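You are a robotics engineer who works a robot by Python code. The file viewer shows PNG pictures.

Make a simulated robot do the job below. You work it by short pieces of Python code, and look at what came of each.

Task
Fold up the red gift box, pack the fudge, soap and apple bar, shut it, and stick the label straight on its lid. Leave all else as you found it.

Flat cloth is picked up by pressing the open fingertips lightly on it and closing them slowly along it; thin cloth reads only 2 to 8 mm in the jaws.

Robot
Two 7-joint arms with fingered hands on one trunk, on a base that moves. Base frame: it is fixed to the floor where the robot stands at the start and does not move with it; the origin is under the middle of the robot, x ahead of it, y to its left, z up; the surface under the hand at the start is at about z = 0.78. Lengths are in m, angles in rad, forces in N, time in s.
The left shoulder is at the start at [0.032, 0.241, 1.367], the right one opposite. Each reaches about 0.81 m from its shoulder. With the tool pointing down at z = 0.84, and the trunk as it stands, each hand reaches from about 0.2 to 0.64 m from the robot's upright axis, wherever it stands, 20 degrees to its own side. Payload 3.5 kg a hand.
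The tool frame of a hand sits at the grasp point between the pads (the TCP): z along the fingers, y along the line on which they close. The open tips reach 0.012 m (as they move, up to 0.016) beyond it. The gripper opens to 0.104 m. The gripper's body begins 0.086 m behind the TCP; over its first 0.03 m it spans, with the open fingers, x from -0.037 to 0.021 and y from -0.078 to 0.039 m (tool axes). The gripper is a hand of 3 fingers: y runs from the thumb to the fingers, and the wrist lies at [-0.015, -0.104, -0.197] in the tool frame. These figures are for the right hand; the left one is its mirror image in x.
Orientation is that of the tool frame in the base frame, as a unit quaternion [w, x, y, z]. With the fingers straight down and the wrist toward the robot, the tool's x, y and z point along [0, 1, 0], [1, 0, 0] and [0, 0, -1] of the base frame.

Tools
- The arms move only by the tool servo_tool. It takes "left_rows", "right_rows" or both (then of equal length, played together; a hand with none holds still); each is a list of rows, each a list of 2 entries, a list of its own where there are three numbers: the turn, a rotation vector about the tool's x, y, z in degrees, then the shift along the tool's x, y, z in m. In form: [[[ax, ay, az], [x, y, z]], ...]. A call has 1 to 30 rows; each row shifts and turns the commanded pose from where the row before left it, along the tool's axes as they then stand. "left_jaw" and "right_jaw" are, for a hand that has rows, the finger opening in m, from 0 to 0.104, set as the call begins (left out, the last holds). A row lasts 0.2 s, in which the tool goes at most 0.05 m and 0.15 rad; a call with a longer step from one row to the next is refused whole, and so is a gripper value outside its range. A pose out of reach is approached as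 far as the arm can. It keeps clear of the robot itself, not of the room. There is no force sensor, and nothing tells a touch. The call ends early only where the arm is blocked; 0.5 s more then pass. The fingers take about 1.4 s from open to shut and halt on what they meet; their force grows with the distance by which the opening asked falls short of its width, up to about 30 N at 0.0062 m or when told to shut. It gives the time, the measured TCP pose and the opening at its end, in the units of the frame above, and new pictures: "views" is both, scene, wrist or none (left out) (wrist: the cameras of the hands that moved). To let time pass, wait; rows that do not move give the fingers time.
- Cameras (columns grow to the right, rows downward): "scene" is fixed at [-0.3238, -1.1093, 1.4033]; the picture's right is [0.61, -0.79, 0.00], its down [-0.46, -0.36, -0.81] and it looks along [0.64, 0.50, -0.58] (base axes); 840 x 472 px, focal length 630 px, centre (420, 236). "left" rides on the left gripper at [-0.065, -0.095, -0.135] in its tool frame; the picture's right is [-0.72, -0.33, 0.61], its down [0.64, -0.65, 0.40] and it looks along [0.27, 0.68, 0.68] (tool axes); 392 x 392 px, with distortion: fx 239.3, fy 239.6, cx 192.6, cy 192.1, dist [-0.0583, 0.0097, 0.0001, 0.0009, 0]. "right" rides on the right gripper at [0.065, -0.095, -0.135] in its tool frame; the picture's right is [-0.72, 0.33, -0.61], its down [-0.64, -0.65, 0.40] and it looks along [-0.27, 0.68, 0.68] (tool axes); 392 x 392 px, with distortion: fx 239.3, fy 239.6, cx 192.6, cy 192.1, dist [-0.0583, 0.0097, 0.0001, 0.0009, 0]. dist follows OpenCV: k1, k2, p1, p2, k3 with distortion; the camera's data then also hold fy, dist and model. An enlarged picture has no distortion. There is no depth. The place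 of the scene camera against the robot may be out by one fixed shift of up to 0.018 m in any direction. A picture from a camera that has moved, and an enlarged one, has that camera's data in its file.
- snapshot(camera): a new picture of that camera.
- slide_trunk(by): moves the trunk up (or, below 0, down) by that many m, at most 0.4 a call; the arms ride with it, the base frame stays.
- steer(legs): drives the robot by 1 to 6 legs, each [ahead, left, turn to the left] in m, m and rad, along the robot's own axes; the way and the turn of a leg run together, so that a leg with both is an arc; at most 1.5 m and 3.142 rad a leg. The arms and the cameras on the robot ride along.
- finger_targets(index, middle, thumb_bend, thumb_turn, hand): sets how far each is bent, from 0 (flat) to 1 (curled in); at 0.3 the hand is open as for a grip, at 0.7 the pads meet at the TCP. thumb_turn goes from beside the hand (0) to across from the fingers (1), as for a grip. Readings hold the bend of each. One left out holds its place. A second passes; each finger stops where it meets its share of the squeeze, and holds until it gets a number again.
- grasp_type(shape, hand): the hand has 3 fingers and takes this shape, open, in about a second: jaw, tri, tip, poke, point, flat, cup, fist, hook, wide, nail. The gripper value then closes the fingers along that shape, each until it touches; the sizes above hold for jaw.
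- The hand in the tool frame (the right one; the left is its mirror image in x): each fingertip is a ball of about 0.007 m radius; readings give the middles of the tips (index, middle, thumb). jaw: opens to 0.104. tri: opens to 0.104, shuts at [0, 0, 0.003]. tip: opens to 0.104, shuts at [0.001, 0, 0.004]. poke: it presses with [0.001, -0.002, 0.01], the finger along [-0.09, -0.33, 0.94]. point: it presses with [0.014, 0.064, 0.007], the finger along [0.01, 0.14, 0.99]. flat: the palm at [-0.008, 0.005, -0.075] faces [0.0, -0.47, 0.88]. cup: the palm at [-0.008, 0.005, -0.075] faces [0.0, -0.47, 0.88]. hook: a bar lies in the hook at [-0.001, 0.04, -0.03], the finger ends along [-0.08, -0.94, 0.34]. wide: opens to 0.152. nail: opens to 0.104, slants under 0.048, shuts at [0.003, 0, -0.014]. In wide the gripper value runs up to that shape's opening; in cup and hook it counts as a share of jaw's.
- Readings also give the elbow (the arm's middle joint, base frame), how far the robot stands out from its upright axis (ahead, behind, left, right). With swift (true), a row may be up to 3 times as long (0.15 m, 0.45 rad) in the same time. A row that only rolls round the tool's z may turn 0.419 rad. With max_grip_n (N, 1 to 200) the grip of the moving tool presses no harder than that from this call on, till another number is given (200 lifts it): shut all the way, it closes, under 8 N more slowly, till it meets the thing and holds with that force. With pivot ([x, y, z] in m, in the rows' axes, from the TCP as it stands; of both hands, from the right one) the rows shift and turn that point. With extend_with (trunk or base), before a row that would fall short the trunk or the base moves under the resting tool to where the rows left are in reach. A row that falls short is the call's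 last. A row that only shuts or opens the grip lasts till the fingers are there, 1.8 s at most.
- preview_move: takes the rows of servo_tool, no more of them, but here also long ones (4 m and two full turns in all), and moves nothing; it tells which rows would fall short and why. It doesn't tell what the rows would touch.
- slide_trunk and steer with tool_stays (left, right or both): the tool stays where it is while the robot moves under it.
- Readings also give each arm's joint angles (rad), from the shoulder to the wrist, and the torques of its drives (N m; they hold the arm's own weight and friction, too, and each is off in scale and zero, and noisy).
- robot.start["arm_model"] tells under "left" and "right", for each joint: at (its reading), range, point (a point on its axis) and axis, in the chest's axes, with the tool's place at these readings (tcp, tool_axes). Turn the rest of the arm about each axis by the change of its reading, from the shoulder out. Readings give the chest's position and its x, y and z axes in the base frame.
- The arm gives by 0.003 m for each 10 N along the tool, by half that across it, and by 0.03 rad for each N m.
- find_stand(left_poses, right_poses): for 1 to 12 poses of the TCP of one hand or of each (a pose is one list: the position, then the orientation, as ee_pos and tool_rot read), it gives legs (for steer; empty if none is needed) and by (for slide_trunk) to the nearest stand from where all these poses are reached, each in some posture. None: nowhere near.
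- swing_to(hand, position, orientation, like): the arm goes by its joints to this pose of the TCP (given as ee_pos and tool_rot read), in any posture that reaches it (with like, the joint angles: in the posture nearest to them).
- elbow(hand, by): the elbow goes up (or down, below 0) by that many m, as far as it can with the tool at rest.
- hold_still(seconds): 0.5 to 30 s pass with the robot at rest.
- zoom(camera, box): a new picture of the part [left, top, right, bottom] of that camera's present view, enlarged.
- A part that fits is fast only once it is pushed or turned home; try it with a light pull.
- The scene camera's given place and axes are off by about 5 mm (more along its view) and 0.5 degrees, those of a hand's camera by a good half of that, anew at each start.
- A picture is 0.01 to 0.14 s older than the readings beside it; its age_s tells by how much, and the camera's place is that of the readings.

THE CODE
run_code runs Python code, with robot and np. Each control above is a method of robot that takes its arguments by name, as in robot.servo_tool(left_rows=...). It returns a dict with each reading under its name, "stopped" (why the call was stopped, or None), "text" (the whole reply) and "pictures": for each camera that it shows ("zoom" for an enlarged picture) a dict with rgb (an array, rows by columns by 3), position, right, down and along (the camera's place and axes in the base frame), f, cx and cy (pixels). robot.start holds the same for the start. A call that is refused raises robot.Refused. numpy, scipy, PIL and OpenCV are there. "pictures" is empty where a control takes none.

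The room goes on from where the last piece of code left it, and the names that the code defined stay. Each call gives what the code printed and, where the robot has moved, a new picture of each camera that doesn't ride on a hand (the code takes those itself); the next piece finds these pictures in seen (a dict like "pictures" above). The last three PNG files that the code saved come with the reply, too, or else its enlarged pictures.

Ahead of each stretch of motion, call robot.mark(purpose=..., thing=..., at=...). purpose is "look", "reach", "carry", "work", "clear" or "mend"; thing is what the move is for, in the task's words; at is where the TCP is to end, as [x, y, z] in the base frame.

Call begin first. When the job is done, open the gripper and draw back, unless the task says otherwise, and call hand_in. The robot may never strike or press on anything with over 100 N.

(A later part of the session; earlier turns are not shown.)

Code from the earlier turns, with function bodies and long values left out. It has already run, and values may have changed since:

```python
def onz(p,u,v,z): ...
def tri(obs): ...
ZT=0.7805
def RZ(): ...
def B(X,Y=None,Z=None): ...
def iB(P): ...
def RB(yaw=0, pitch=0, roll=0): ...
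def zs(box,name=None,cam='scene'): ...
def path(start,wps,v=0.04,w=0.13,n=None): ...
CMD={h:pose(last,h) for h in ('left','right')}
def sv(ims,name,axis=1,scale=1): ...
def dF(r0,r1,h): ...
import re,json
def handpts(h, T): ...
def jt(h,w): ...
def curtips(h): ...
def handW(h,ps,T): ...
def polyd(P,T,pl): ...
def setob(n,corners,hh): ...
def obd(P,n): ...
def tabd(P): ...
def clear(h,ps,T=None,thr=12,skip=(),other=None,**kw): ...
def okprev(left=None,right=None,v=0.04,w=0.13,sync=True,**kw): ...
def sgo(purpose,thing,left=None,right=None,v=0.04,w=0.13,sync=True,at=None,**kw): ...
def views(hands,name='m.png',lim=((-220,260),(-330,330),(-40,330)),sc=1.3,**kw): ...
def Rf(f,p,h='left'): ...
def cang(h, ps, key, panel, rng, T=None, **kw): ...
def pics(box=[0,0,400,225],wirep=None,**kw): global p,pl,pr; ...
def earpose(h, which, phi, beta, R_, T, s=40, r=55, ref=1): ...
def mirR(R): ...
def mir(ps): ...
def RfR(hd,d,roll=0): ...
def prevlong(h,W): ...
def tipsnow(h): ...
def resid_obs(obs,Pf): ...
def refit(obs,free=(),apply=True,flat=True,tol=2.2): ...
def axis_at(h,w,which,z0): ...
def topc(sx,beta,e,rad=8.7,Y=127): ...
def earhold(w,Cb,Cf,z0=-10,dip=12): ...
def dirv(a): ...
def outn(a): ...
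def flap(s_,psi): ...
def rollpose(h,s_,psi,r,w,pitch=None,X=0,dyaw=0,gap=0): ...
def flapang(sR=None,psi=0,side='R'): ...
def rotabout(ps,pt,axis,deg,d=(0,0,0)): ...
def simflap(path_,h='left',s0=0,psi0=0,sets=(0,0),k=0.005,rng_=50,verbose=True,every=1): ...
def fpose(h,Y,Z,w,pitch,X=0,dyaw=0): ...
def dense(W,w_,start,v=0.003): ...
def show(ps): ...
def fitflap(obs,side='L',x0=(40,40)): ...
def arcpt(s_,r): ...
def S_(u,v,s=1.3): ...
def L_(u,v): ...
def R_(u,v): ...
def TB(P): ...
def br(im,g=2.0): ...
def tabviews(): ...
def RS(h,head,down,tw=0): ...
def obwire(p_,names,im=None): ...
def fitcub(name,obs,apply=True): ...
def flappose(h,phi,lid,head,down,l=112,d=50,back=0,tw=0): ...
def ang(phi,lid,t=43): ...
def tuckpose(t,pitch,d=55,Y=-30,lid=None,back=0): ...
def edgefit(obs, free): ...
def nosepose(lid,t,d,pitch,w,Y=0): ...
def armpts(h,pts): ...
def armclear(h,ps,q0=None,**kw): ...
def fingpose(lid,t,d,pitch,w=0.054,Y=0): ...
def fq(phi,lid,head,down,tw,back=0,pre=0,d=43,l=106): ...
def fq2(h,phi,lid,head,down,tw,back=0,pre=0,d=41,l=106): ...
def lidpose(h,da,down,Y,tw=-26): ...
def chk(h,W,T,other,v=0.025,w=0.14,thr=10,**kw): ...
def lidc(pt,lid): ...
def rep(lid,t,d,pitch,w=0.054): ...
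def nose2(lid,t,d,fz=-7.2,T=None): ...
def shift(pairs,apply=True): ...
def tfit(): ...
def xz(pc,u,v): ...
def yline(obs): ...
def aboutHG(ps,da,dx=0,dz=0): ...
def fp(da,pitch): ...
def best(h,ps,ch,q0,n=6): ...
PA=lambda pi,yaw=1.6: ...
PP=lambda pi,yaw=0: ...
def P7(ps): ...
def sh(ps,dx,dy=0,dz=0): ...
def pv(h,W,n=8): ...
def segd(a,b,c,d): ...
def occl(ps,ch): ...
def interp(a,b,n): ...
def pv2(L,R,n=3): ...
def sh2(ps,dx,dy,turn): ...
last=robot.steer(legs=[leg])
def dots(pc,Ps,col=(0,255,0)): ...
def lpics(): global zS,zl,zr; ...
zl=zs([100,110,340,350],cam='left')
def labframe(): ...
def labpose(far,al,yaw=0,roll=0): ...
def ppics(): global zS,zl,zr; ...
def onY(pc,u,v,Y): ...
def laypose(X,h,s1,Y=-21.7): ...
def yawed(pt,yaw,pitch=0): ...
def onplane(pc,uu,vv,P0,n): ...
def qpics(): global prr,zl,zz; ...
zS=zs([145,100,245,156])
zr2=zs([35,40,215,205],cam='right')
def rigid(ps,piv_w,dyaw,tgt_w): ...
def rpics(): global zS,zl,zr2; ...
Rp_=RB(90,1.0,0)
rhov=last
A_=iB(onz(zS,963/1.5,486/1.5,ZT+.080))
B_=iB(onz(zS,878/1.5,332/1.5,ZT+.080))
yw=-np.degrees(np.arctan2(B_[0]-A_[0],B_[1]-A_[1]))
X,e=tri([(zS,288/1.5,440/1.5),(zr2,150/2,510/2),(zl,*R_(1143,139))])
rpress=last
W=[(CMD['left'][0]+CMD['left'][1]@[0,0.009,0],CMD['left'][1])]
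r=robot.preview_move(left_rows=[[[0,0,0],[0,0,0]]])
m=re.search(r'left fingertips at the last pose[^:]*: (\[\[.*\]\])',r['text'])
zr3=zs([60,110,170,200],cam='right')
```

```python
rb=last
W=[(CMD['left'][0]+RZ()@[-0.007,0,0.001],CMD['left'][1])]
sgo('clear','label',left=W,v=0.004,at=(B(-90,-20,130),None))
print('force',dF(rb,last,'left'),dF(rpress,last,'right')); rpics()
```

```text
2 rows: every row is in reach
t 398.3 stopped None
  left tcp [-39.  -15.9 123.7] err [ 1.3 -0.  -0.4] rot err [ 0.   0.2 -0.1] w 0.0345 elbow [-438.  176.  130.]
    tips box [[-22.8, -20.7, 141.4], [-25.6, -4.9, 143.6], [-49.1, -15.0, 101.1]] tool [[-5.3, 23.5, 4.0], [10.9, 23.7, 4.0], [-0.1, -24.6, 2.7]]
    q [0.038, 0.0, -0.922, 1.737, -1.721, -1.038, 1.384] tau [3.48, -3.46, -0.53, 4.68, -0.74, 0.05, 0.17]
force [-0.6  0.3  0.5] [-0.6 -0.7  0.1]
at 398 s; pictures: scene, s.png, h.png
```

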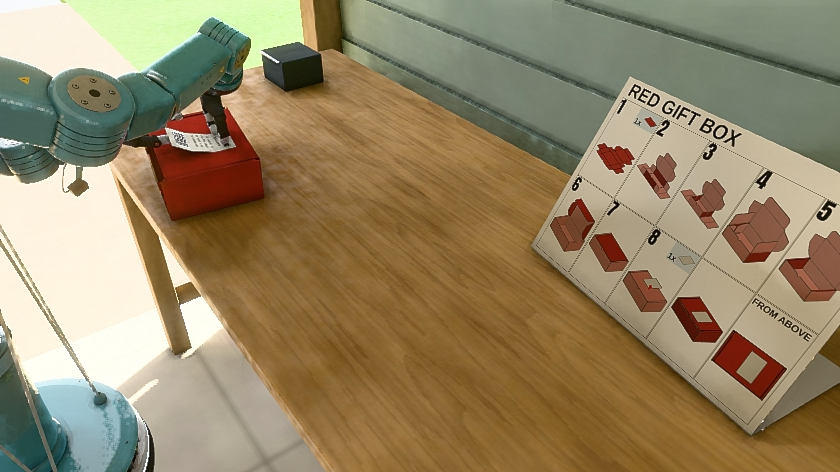

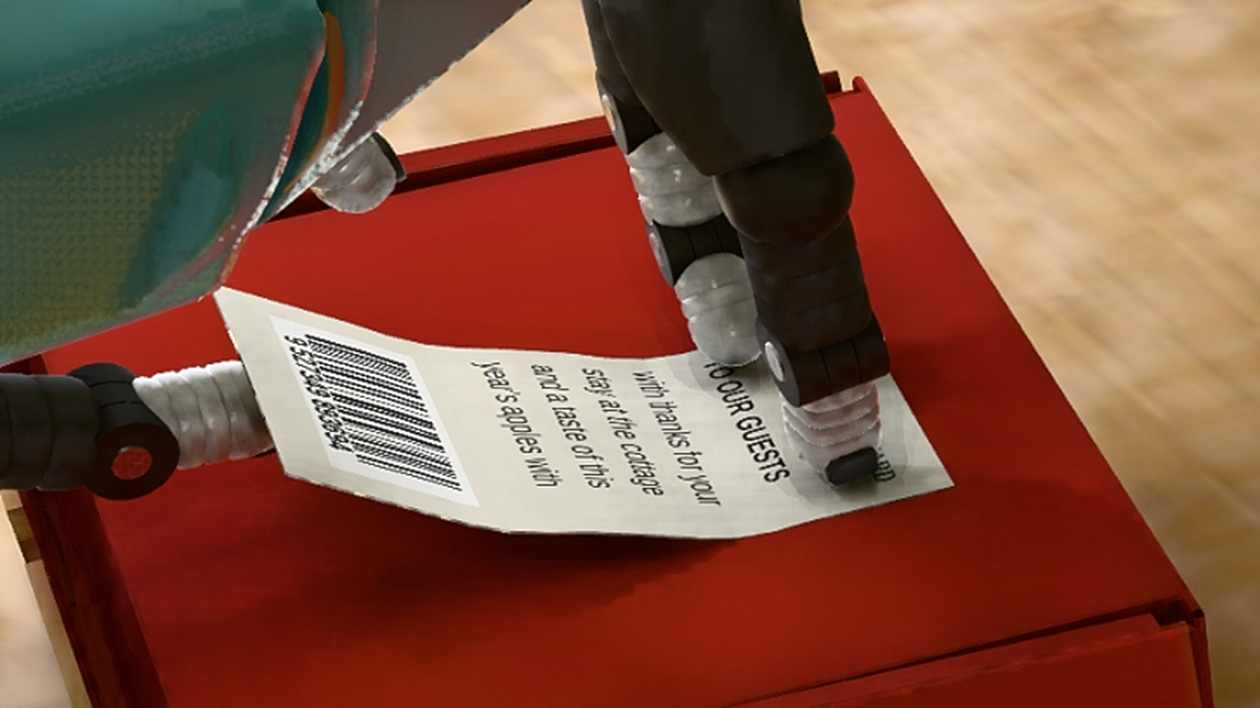

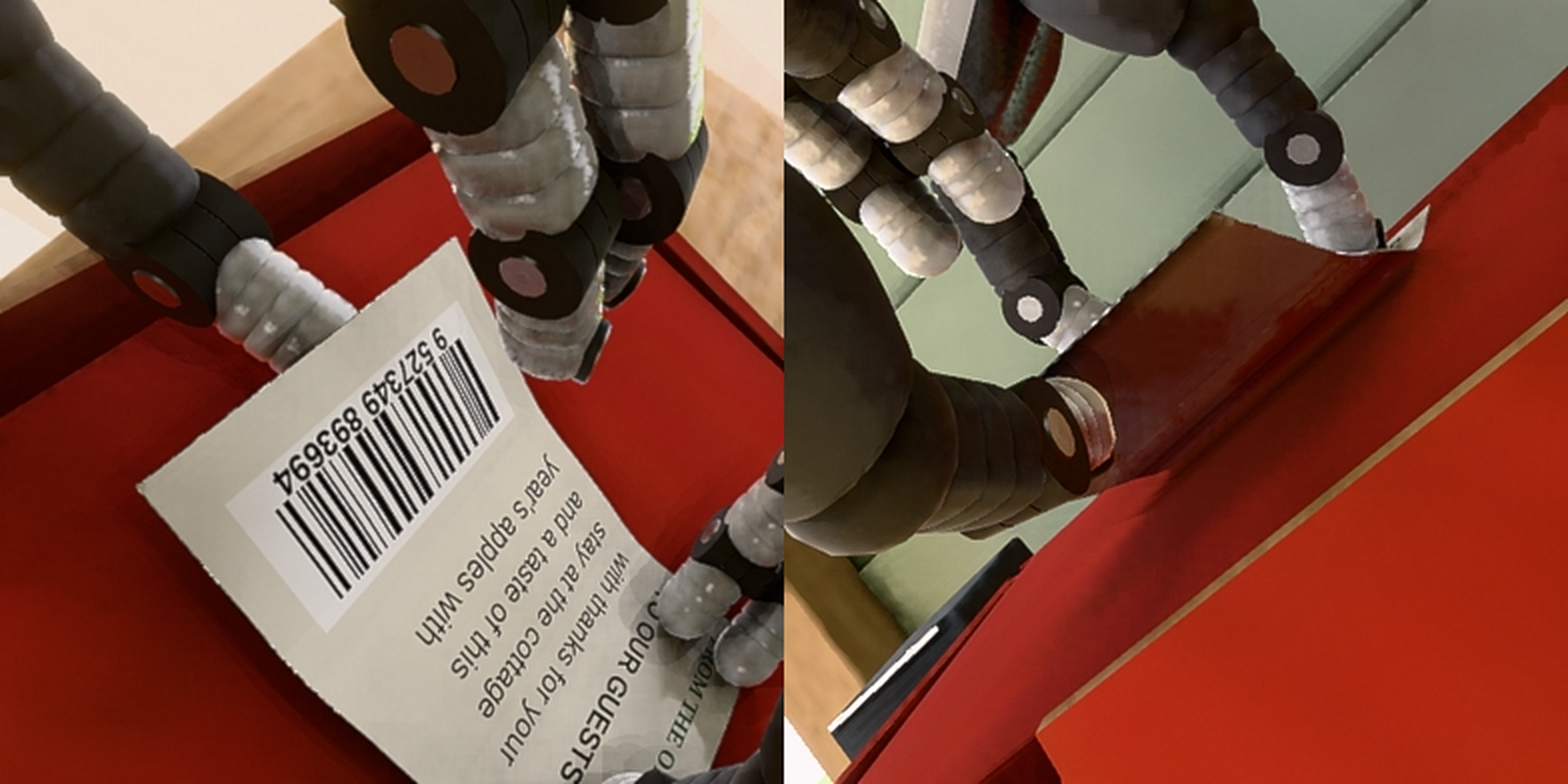

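```python
Rc=CMD['left'][1]; c0=iB(CMD['left'][0]); print(c0)
W=[yawed((-66,-14,127),-2,2)+(0.012,),yawed((-76,50,148),-10,8),(B(-45,215,165),RB(-10,50,0))]
for ps in path(CMD['left'],W,0.04,0.13): print(show(ps)[0],clear('left',ps,thr=20,other=(CMD['right'],None)))
okprev(left=W)
```

```text
[-40.3151862  -15.9099093  124.07381399]
[-55.1, -20.1, 124.6] {'f': 't2 15', 'lid': 't3 16', 'tuck': 't3 17'}
[-64.0, -17.0, 126.1] {'f': 't2 17', 'lid': 't3 19', 'tuck': 't3 20'}
[-69.2, -1.0, 131.8] {}
[-75.1, 38.9, 145.4] {}
[-76.4, 73.6, 152.0] {}
[-74.0, 108.1, 157.1] {}
[-67.9, 143.3, 161.3] {}
[-58.3, 179.0, 164.0] {}
[-45.0, 215.0, 165.0] {}
9 rows: every row is in reach
at 398 s; pictures: scene
```

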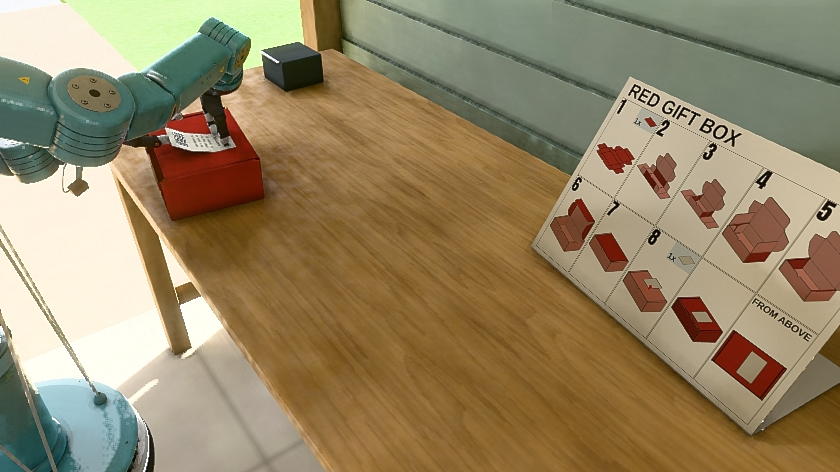

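```python
sgo('clear','label',left=[yawed((-68,-16,127),0,1)],v=0.012,at=W[-1])
rpics()
```

```text
3 rows: every row is in reach
t 399.4 stopped None
  left tcp [-68.2 -16.  126.4] err [-0.2 -0.  -0.6] rot err [-0.3 -0.  -0.3] w 0.0345 elbow [-458.  181.  128.]
    tips box [[-51.9, -20.7, 143.9], [-54.6, -4.9, 146.1], [-78.6, -15.1, 103.9]] tool [[-5.3, 23.5, 4.0], [10.9, 23.7, 4.0], [-0.1, -24.6, 2.7]]
    q [-0.028, 0.021, -0.956, 1.805, -1.744, -1.063, 1.361] tau [3.01, -3.93, -0.66, 4.64, -0.79, 0.05, 0.12]
at 399 s; pictures: scene, s.png, h.png
```

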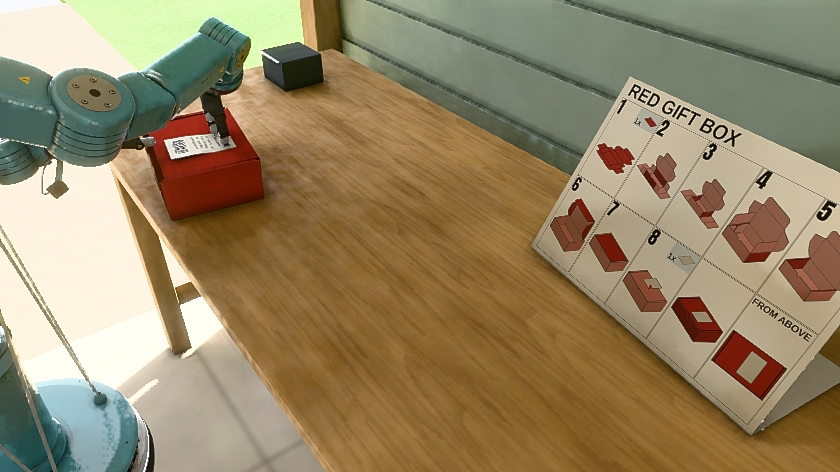

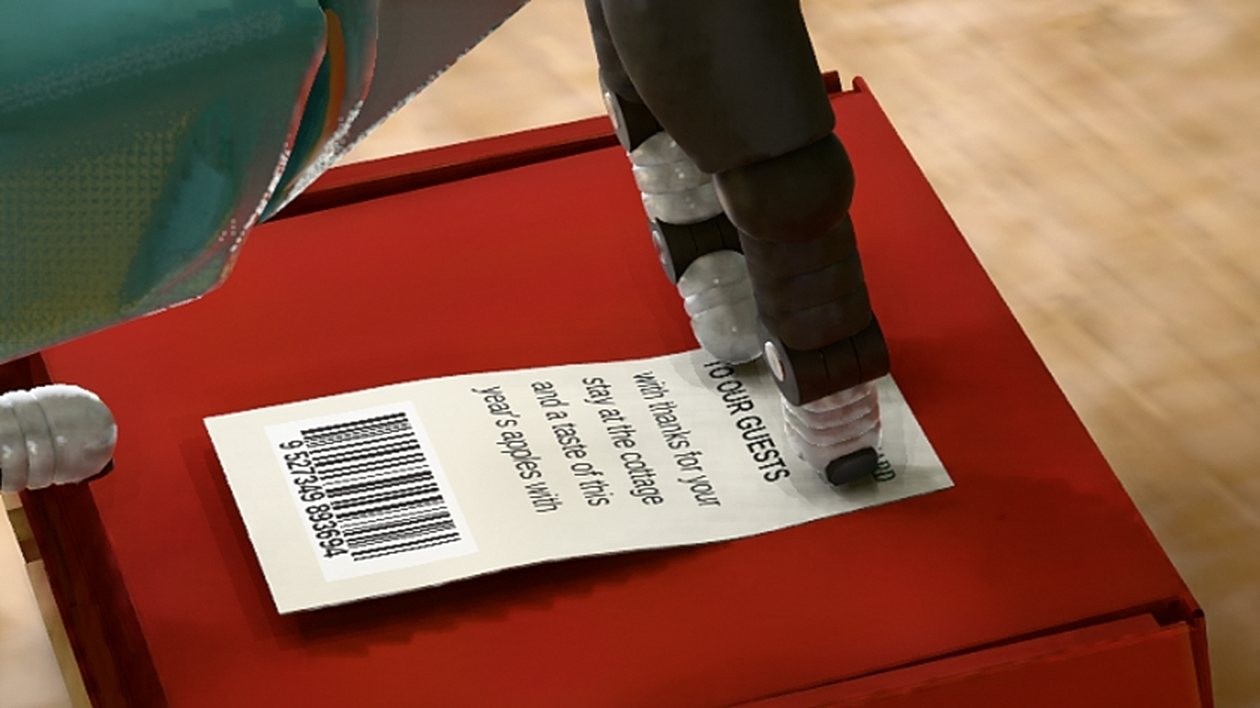

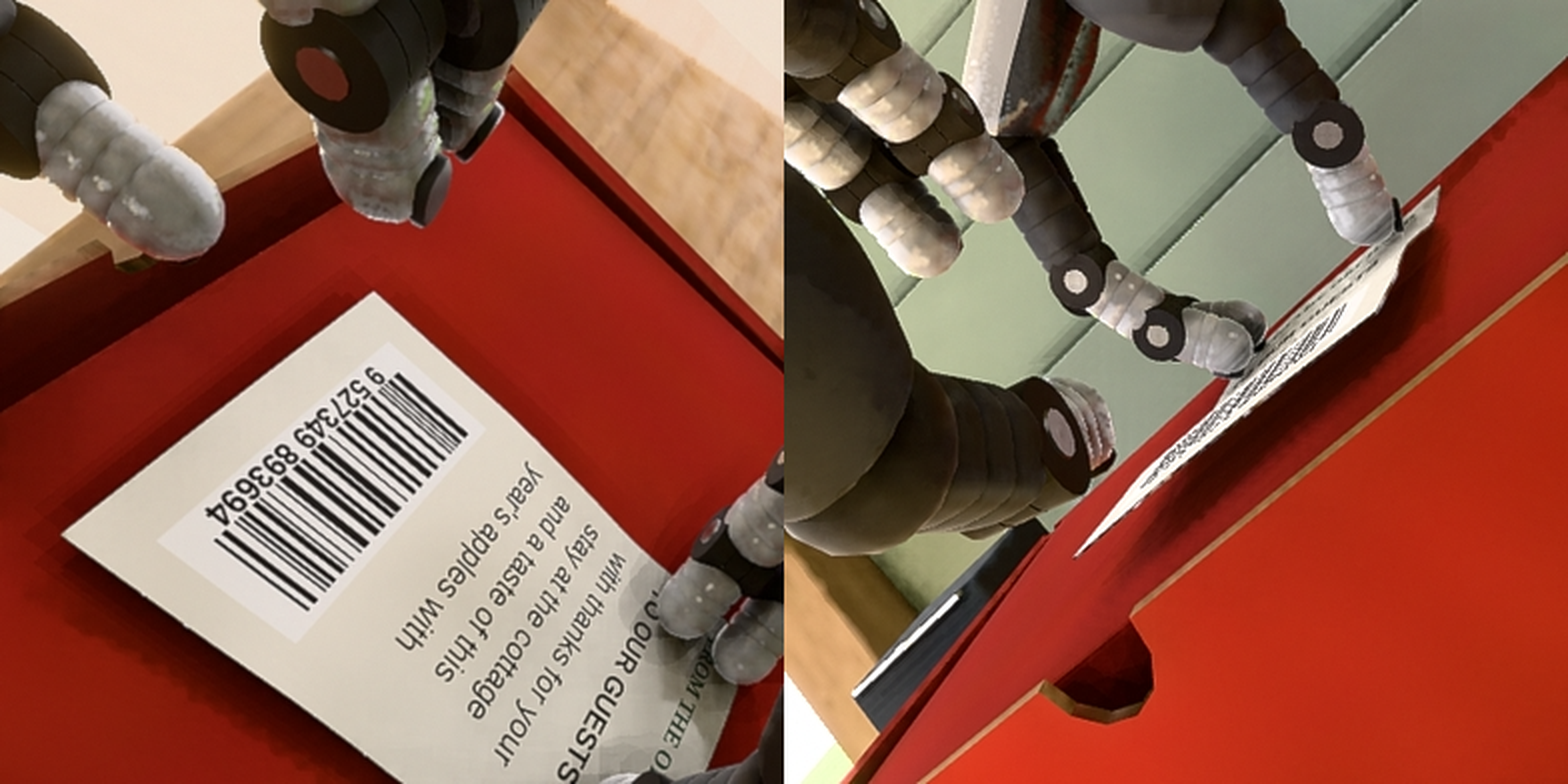

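```python
WL=[yawed((-76,50,148),-10,8),(B(-45,215,165),RB(-10,50,0))]
sgo('clear','label',left=WL,v=0.04,quiet=True)
def dab(X,Y,zc,rj=None,Rm=None,up=102):
    Rm=Rp_ if Rm is None else Rm; c=iB(CMD['right'][0])
    W=[(B(c[0],c[1],97),CMD['right'][1],0.012),(B((c[0]+X)/2,(c[1]+Y)/2,up+2),Rm,0.02),(B(X,Y,97),Rm,0.02),(B(X,Y,zc),Rm,0.007),(B(X,Y,zc-0.3),Rm,0.0003)]
    sgo('work','label',right=W,rj=rj)
dab(4,-20.5,85)
print(dF(rhov,last,'right')); rpics()
```

```text
6 rows: every row is in reach
6 rows: every row is in reach
t 402.5 stopped None
  right tcp [  3.5 -21.   91.1] err [-0.5 -0.5  6.4] rot err [ 0.1 -0.  -0. ] w 0.0364 elbow [-165. -340.  273.]
    tips box [[-2.2, 4.2, 87.6], [14.5, 3.0, 86.7], [3.6, -47.6, 88.2]] tool [[5.7, 25.1, 3.9], [-11.0, 23.9, 4.8], [-0.1, -26.7, 2.5]]
    q [1.091, 0.304, -1.122, 1.382, 1.368, -1.143, -0.695] tau [8.88, -1.19, 1.26, 1.7, -0.28, 0.12, 0.03]
[-1.5 -2.4 11. ]
at 403 s; pictures: scene, s.png, h.png
```

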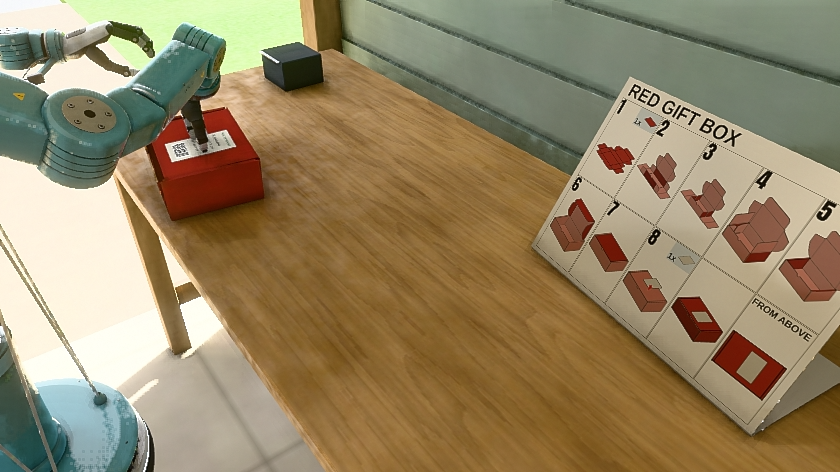

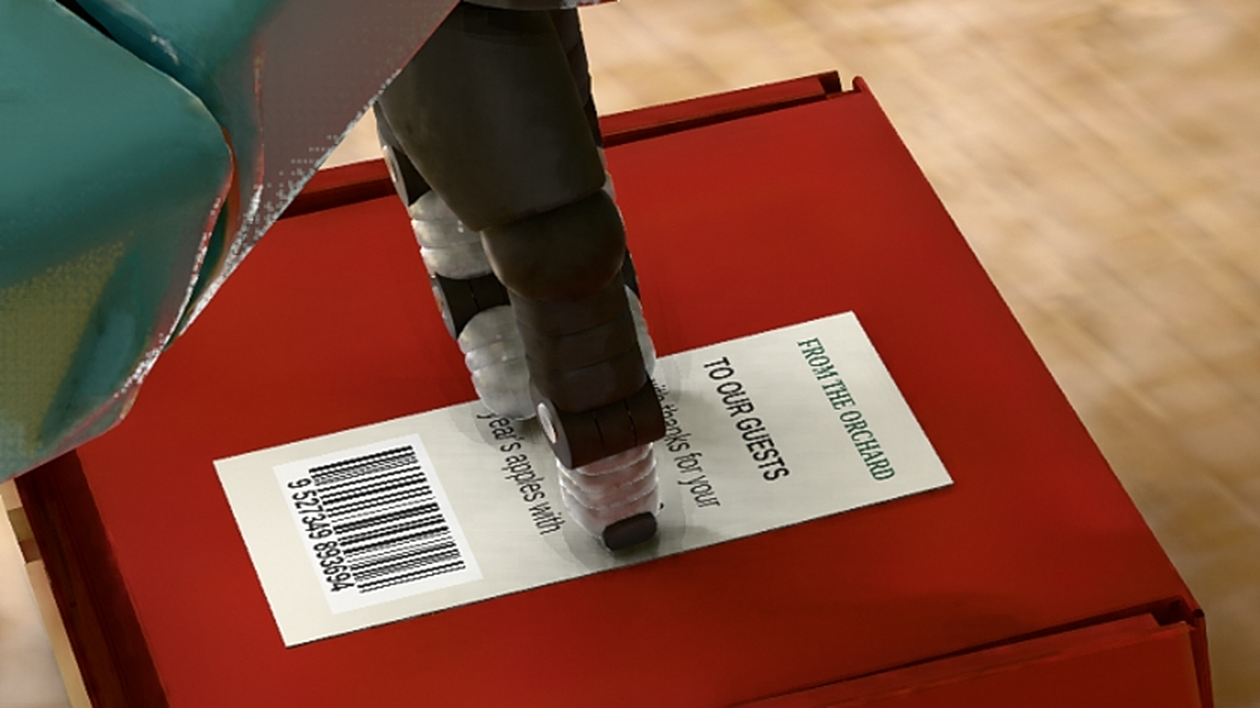

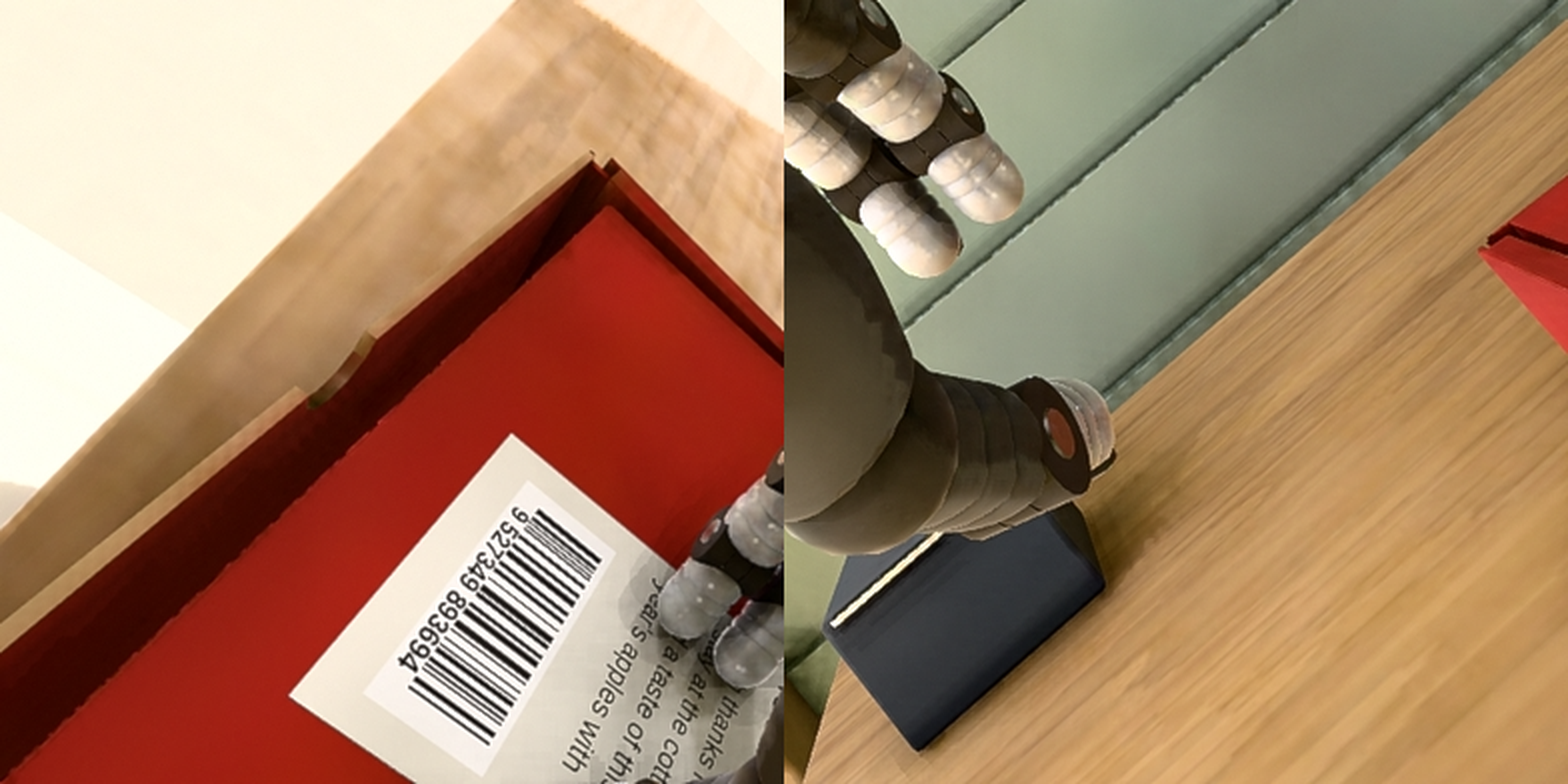

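```python
def labcheck(zS,c,s=1.5):
    Z={'FL':.0803,'FR':.0803,'NL':.0783,'NR':.0783}; Q={k:iB(onz(zS,u/s,v/s,ZT+Z[k])) for k,(u,v) in c.items()}
    print({k:v[:2].round(1).tolist() for k,v in Q.items()}); a=(Q['FL']+Q['FR']-Q['NL']-Q['NR']); b=(Q['FL']+Q['NL']-Q['FR']-Q['NR'])
    print('centre',np.mean(list(Q.values()),0).round(1),'yaw long',np.degrees(np.arctan2(a[1],a[0])).round(2),'yaw short',-np.degrees(np.arctan2(b[0],b[1])).round(2))
labcheck(zS,{'FL':(852,311),'FR':(954,484),'NL':(214,461),'NR':(286,647)})
dab(-34,-19.5,84)
print(dF(rhov,last,'right')); rpics()
```

```text
{'FL': [60.4, 18.6], 'FR': [59.9, -57.8], 'NL': [-53.2, 16.2], 'NR': [-53.9, -59.5]}
centre [  3.3 -20.6  79.3] yaw long 1.05 yaw short -0.46
6 rows: every row is in reach
t 403.9 stopped None
  right tcp [-32.7 -20.2  89.3] err [ 1.3 -0.7  5.6] rot err [ 0.1 -0.   0.1] w 0.0364 elbow [-171. -359.  266.]
    tips box [[-38.3, 4.9, 85.8], [-21.6, 3.7, 84.9], [-32.6, -46.9, 86.4]] tool [[5.7, 25.1, 3.9], [-11.0, 23.9, 4.8], [-0.1, -26.7, 2.5]]
    q [1.058, 0.374, -1.164, 1.574, 1.314, -1.115, -0.555] tau [7.98, -0.68, 1.37, 1.71, -0.3, 0.07, 0.03]
[-1.7 -3.1 12.1]
at 404 s; pictures: scene, s.png, h.png
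```

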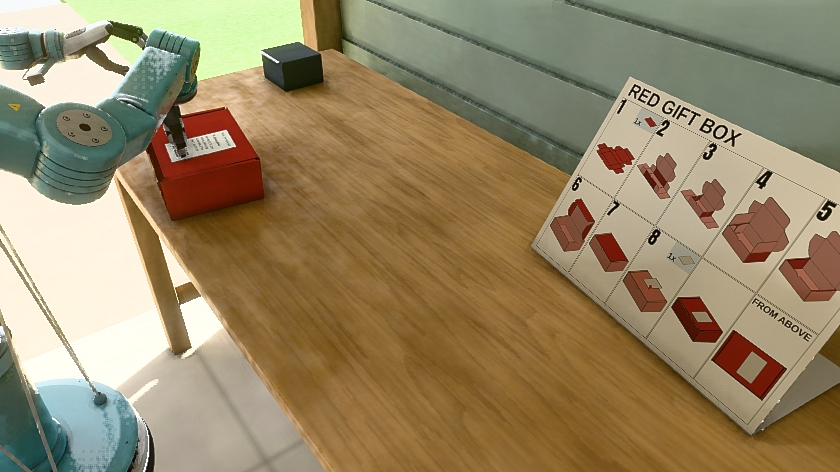

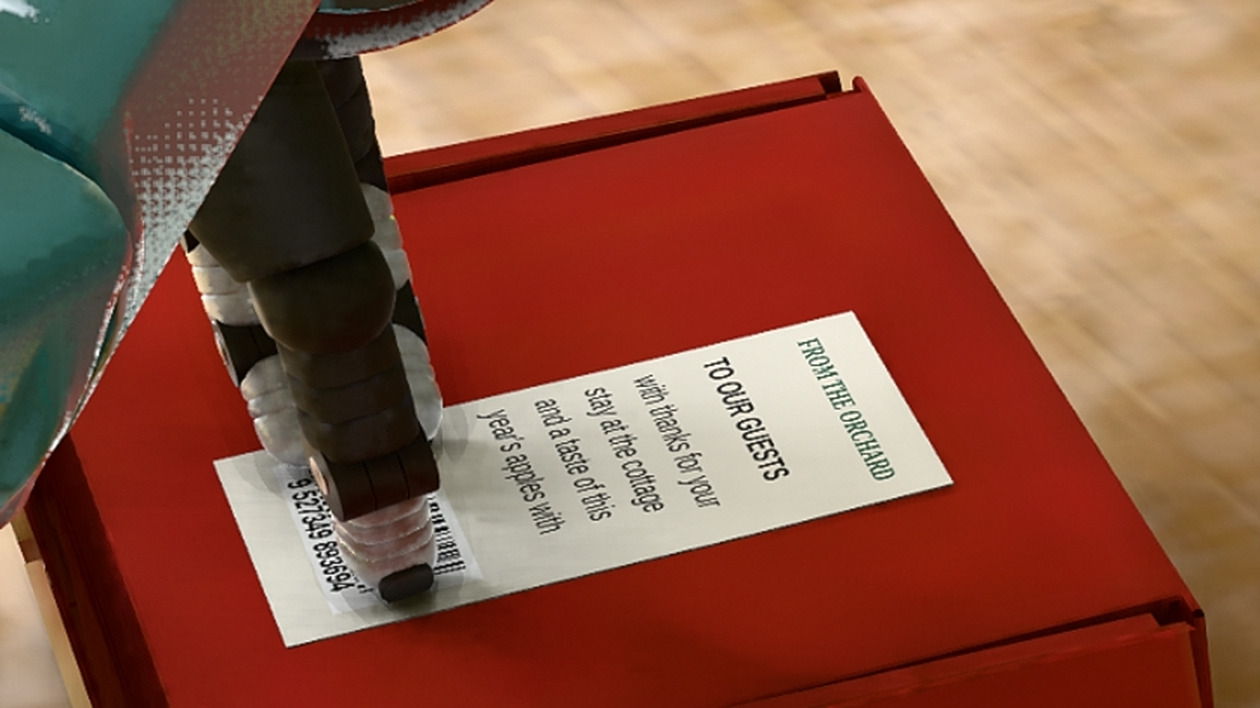

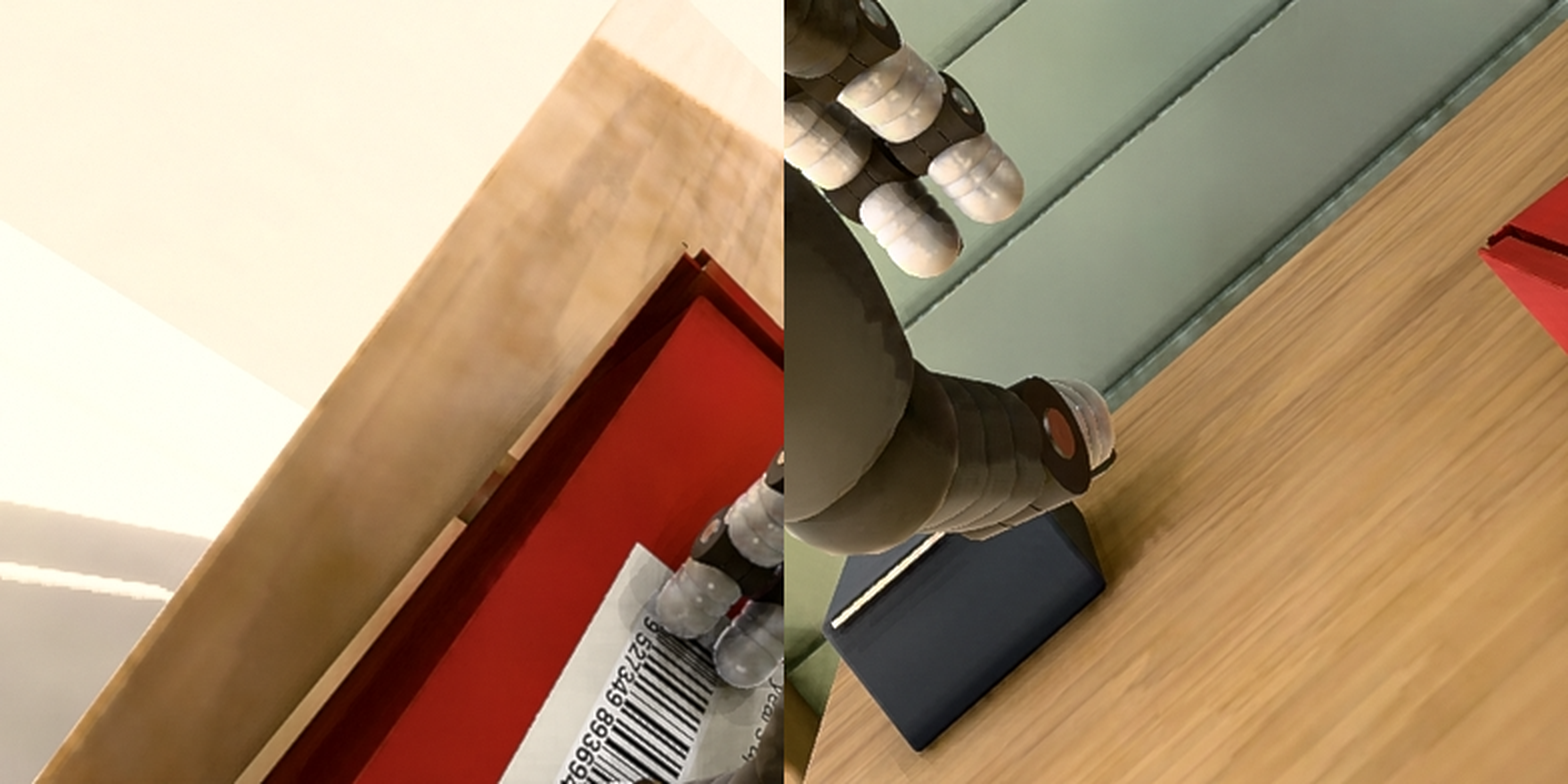

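```python
sgo('work','label',right=[(B(-35,-20,100),Rp_)],v=0.012,quiet=True,at=(B(-37,-20,89),None))
sgo(None,None,right=[(B(-37,-20.5,99),Rp_,0.0011),(B(-37,-20.5,84),Rp_,0.006),(B(-37,-20.5,83.7),Rp_,0.0003)],rj=0.003)
dab(2,-20.5,85.5)
dab(39,-20.5,86)
print(dF(rhov,last,'right')); rpics()
```

```text
2 rows: every row is in reach
6 rows: every row is in reach
t 406.3 stopped None
  right tcp [-36.1 -22.2  89.3] err [ 0.9 -1.7  5.6] rot err [ 0.2  0.1 -0. ] w 0.0064 elbow [-171. -360.  267.]
    tips box [[-42.1, -18.1, 87.4], [-25.9, -15.7, 86.4], [-37.9, -32.8, 87.3]] tool [[6.0, 4.0, 2.0], [-10.2, 6.4, 3.0], [1.8, -10.7, 1.9]]
    q [1.052, 0.38, -1.162, 1.59, 1.309, -1.119, -0.55] tau [8.62, -1.93, 2.15, 2.78, 0.0, 0.57, 0.07]
6 rows: every row is in reach
t 408.0 stopped None
  right tcp [  3.2 -19.5  90.6] err [1.2 1.  5.4] rot err [ 0.1  0.1 -0.1] w 0.0046 elbow [-163. -343.  277.]
    tips box [[-2.5, -11.0, 86.3], [14.1, -10.6, 86.9], [3.6, -30.1, 87.5]] tool [[5.7, 8.4, 4.4], [-10.9, 8.8, 3.8], [-0.4, -10.7, 2.9]]
    q [1.096, 0.312, -1.131, 1.395, 1.375, -1.136, -0.686] tau [8.56, -0.68, 1.78, 2.33, -0.12, 0.3, -0.01]
6 rows: every row is in reach
t 409.2 stopped None
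  right tcp [ 38.9 -20.2  90.9] err [-0.1  0.3  5.2] rot err [-0.3 -0.1 -0. ] w 0.0036 elbow [-151. -318.  283.]
    tips box [[33.2, -11.7, 86.7], [50.6, -11.4, 87.7], [39.2, -29.3, 87.4]] tool [[5.7, 8.4, 4.4], [-11.7, 8.7, 3.4], [-0.3, -9.2, 3.3]]
    q [1.145, 0.227, -1.1, 1.171, 1.429, -1.157, -0.833] tau [9.95, -1.82, 1.6, 2.63, -0.26, 0.16, 0.09]
[-1.  -1.7  8.7]
at 409 s; pictures: scene, s.png, h.png
```

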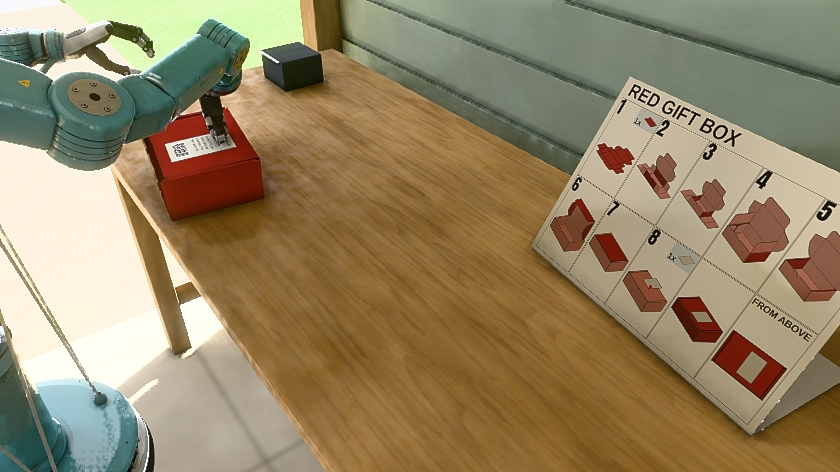

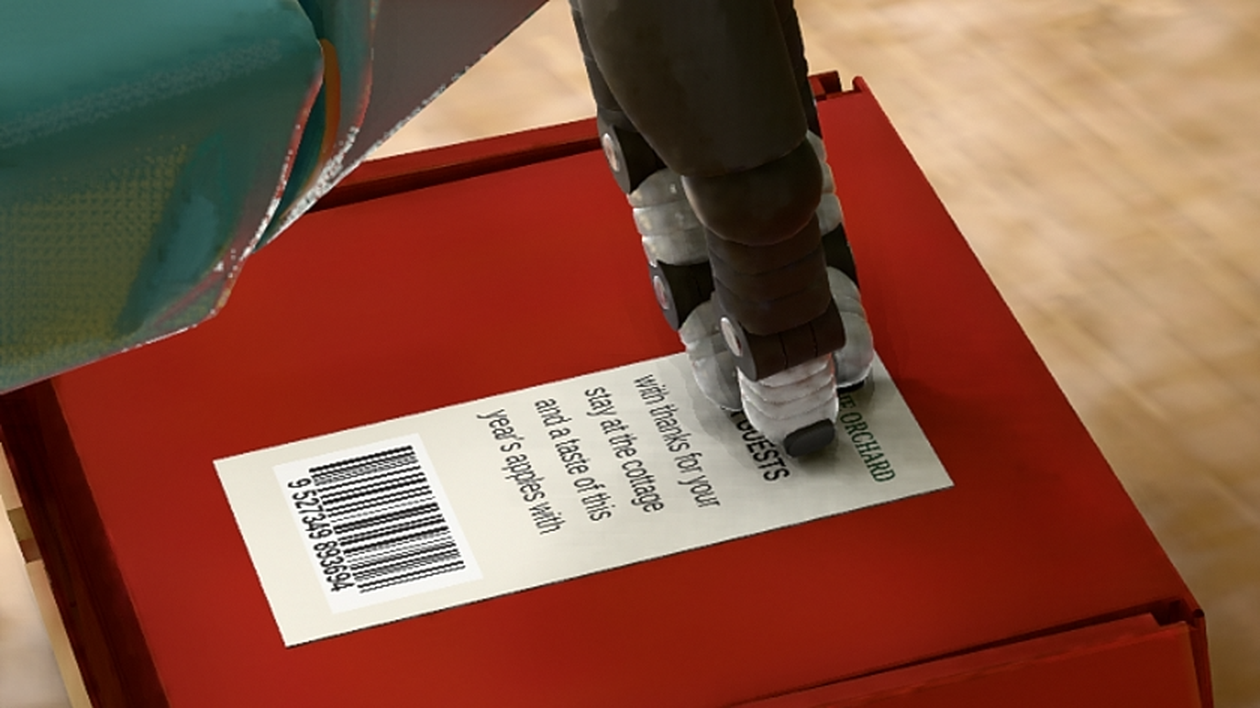

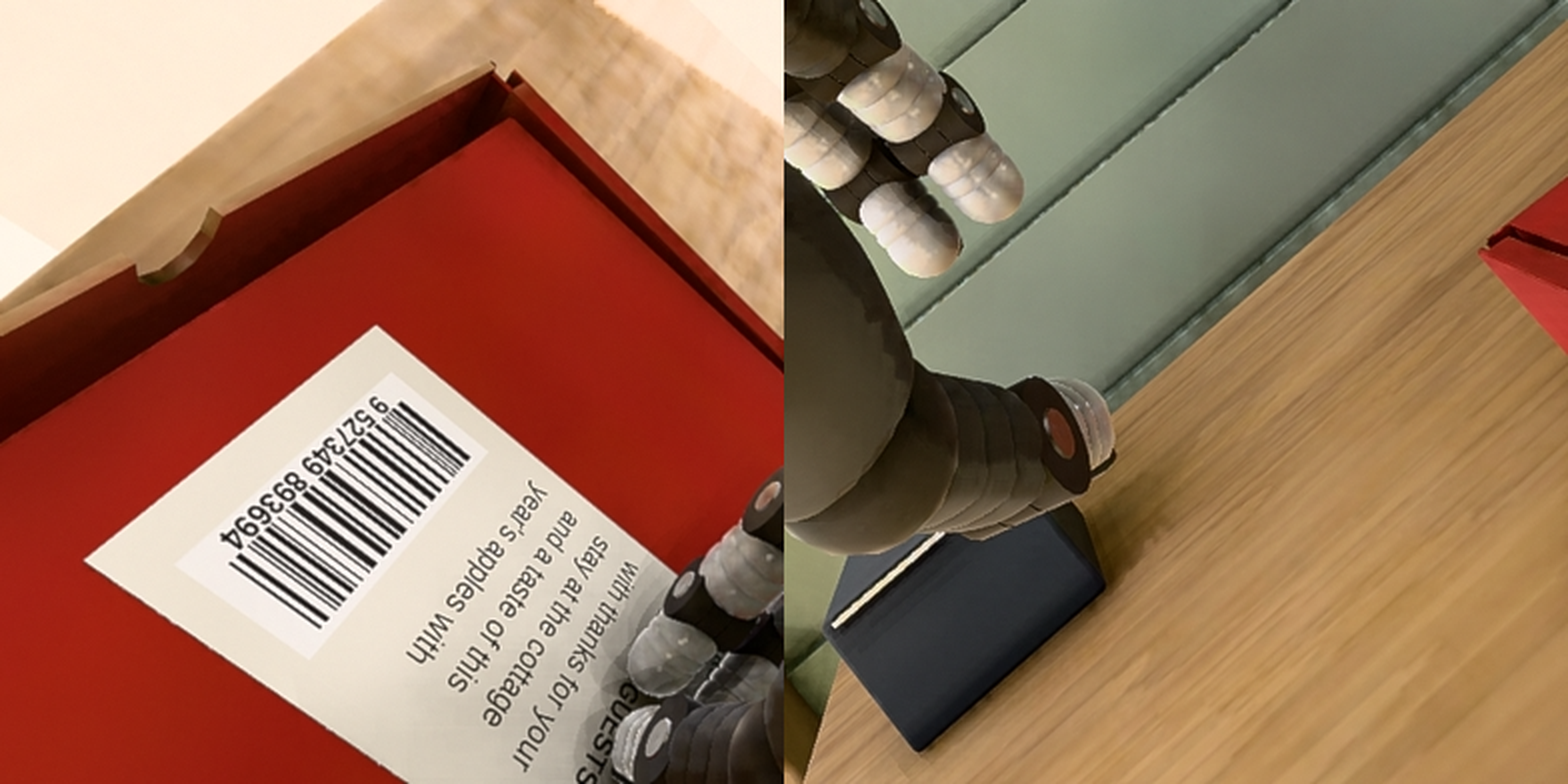

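```python
zS0=zS
sgo('work','label',right=[(B(39,-20.5,89),Rp_,0.003),(B(46,-20.5,89),Rp_,0.0035)])
print(dF(rhov,last,'right')); rpics()
d=np.abs(zS['rgb'].astype(int)-zS0['rgb'].astype(int)).sum(2); sv([np.dstack([np.clip(d*1.5,0,255).astype(np.uint8)]*3)],'c.png',scale=1.5)
```

```text
4 rows: every row is in reach
t 410.5 stopped None
  right tcp [ 45.5 -19.4  91.2] err [-0.5  1.1  2.2] rot err [-0.1  0.2 -0.1] w 0.0027 elbow [-148. -313.  288.]
    tips box [[39.8, -10.9, 87.0], [57.2, -10.6, 87.9], [44.7, -27.5, 88.1]] tool [[5.7, 8.4, 4.4], [-11.7, 8.7, 3.4], [0.8, -8.1, 2.9]]
    q [1.157, 0.209, -1.093, 1.127, 1.44, -1.166, -0.859] tau [12.04, -0.9, 3.06, 2.53, -0.32, 0.53, -0.02]
[-2.8 -0.4  5.2]
at 410 s; pictures: scene, s.png, h.png, c.png
```

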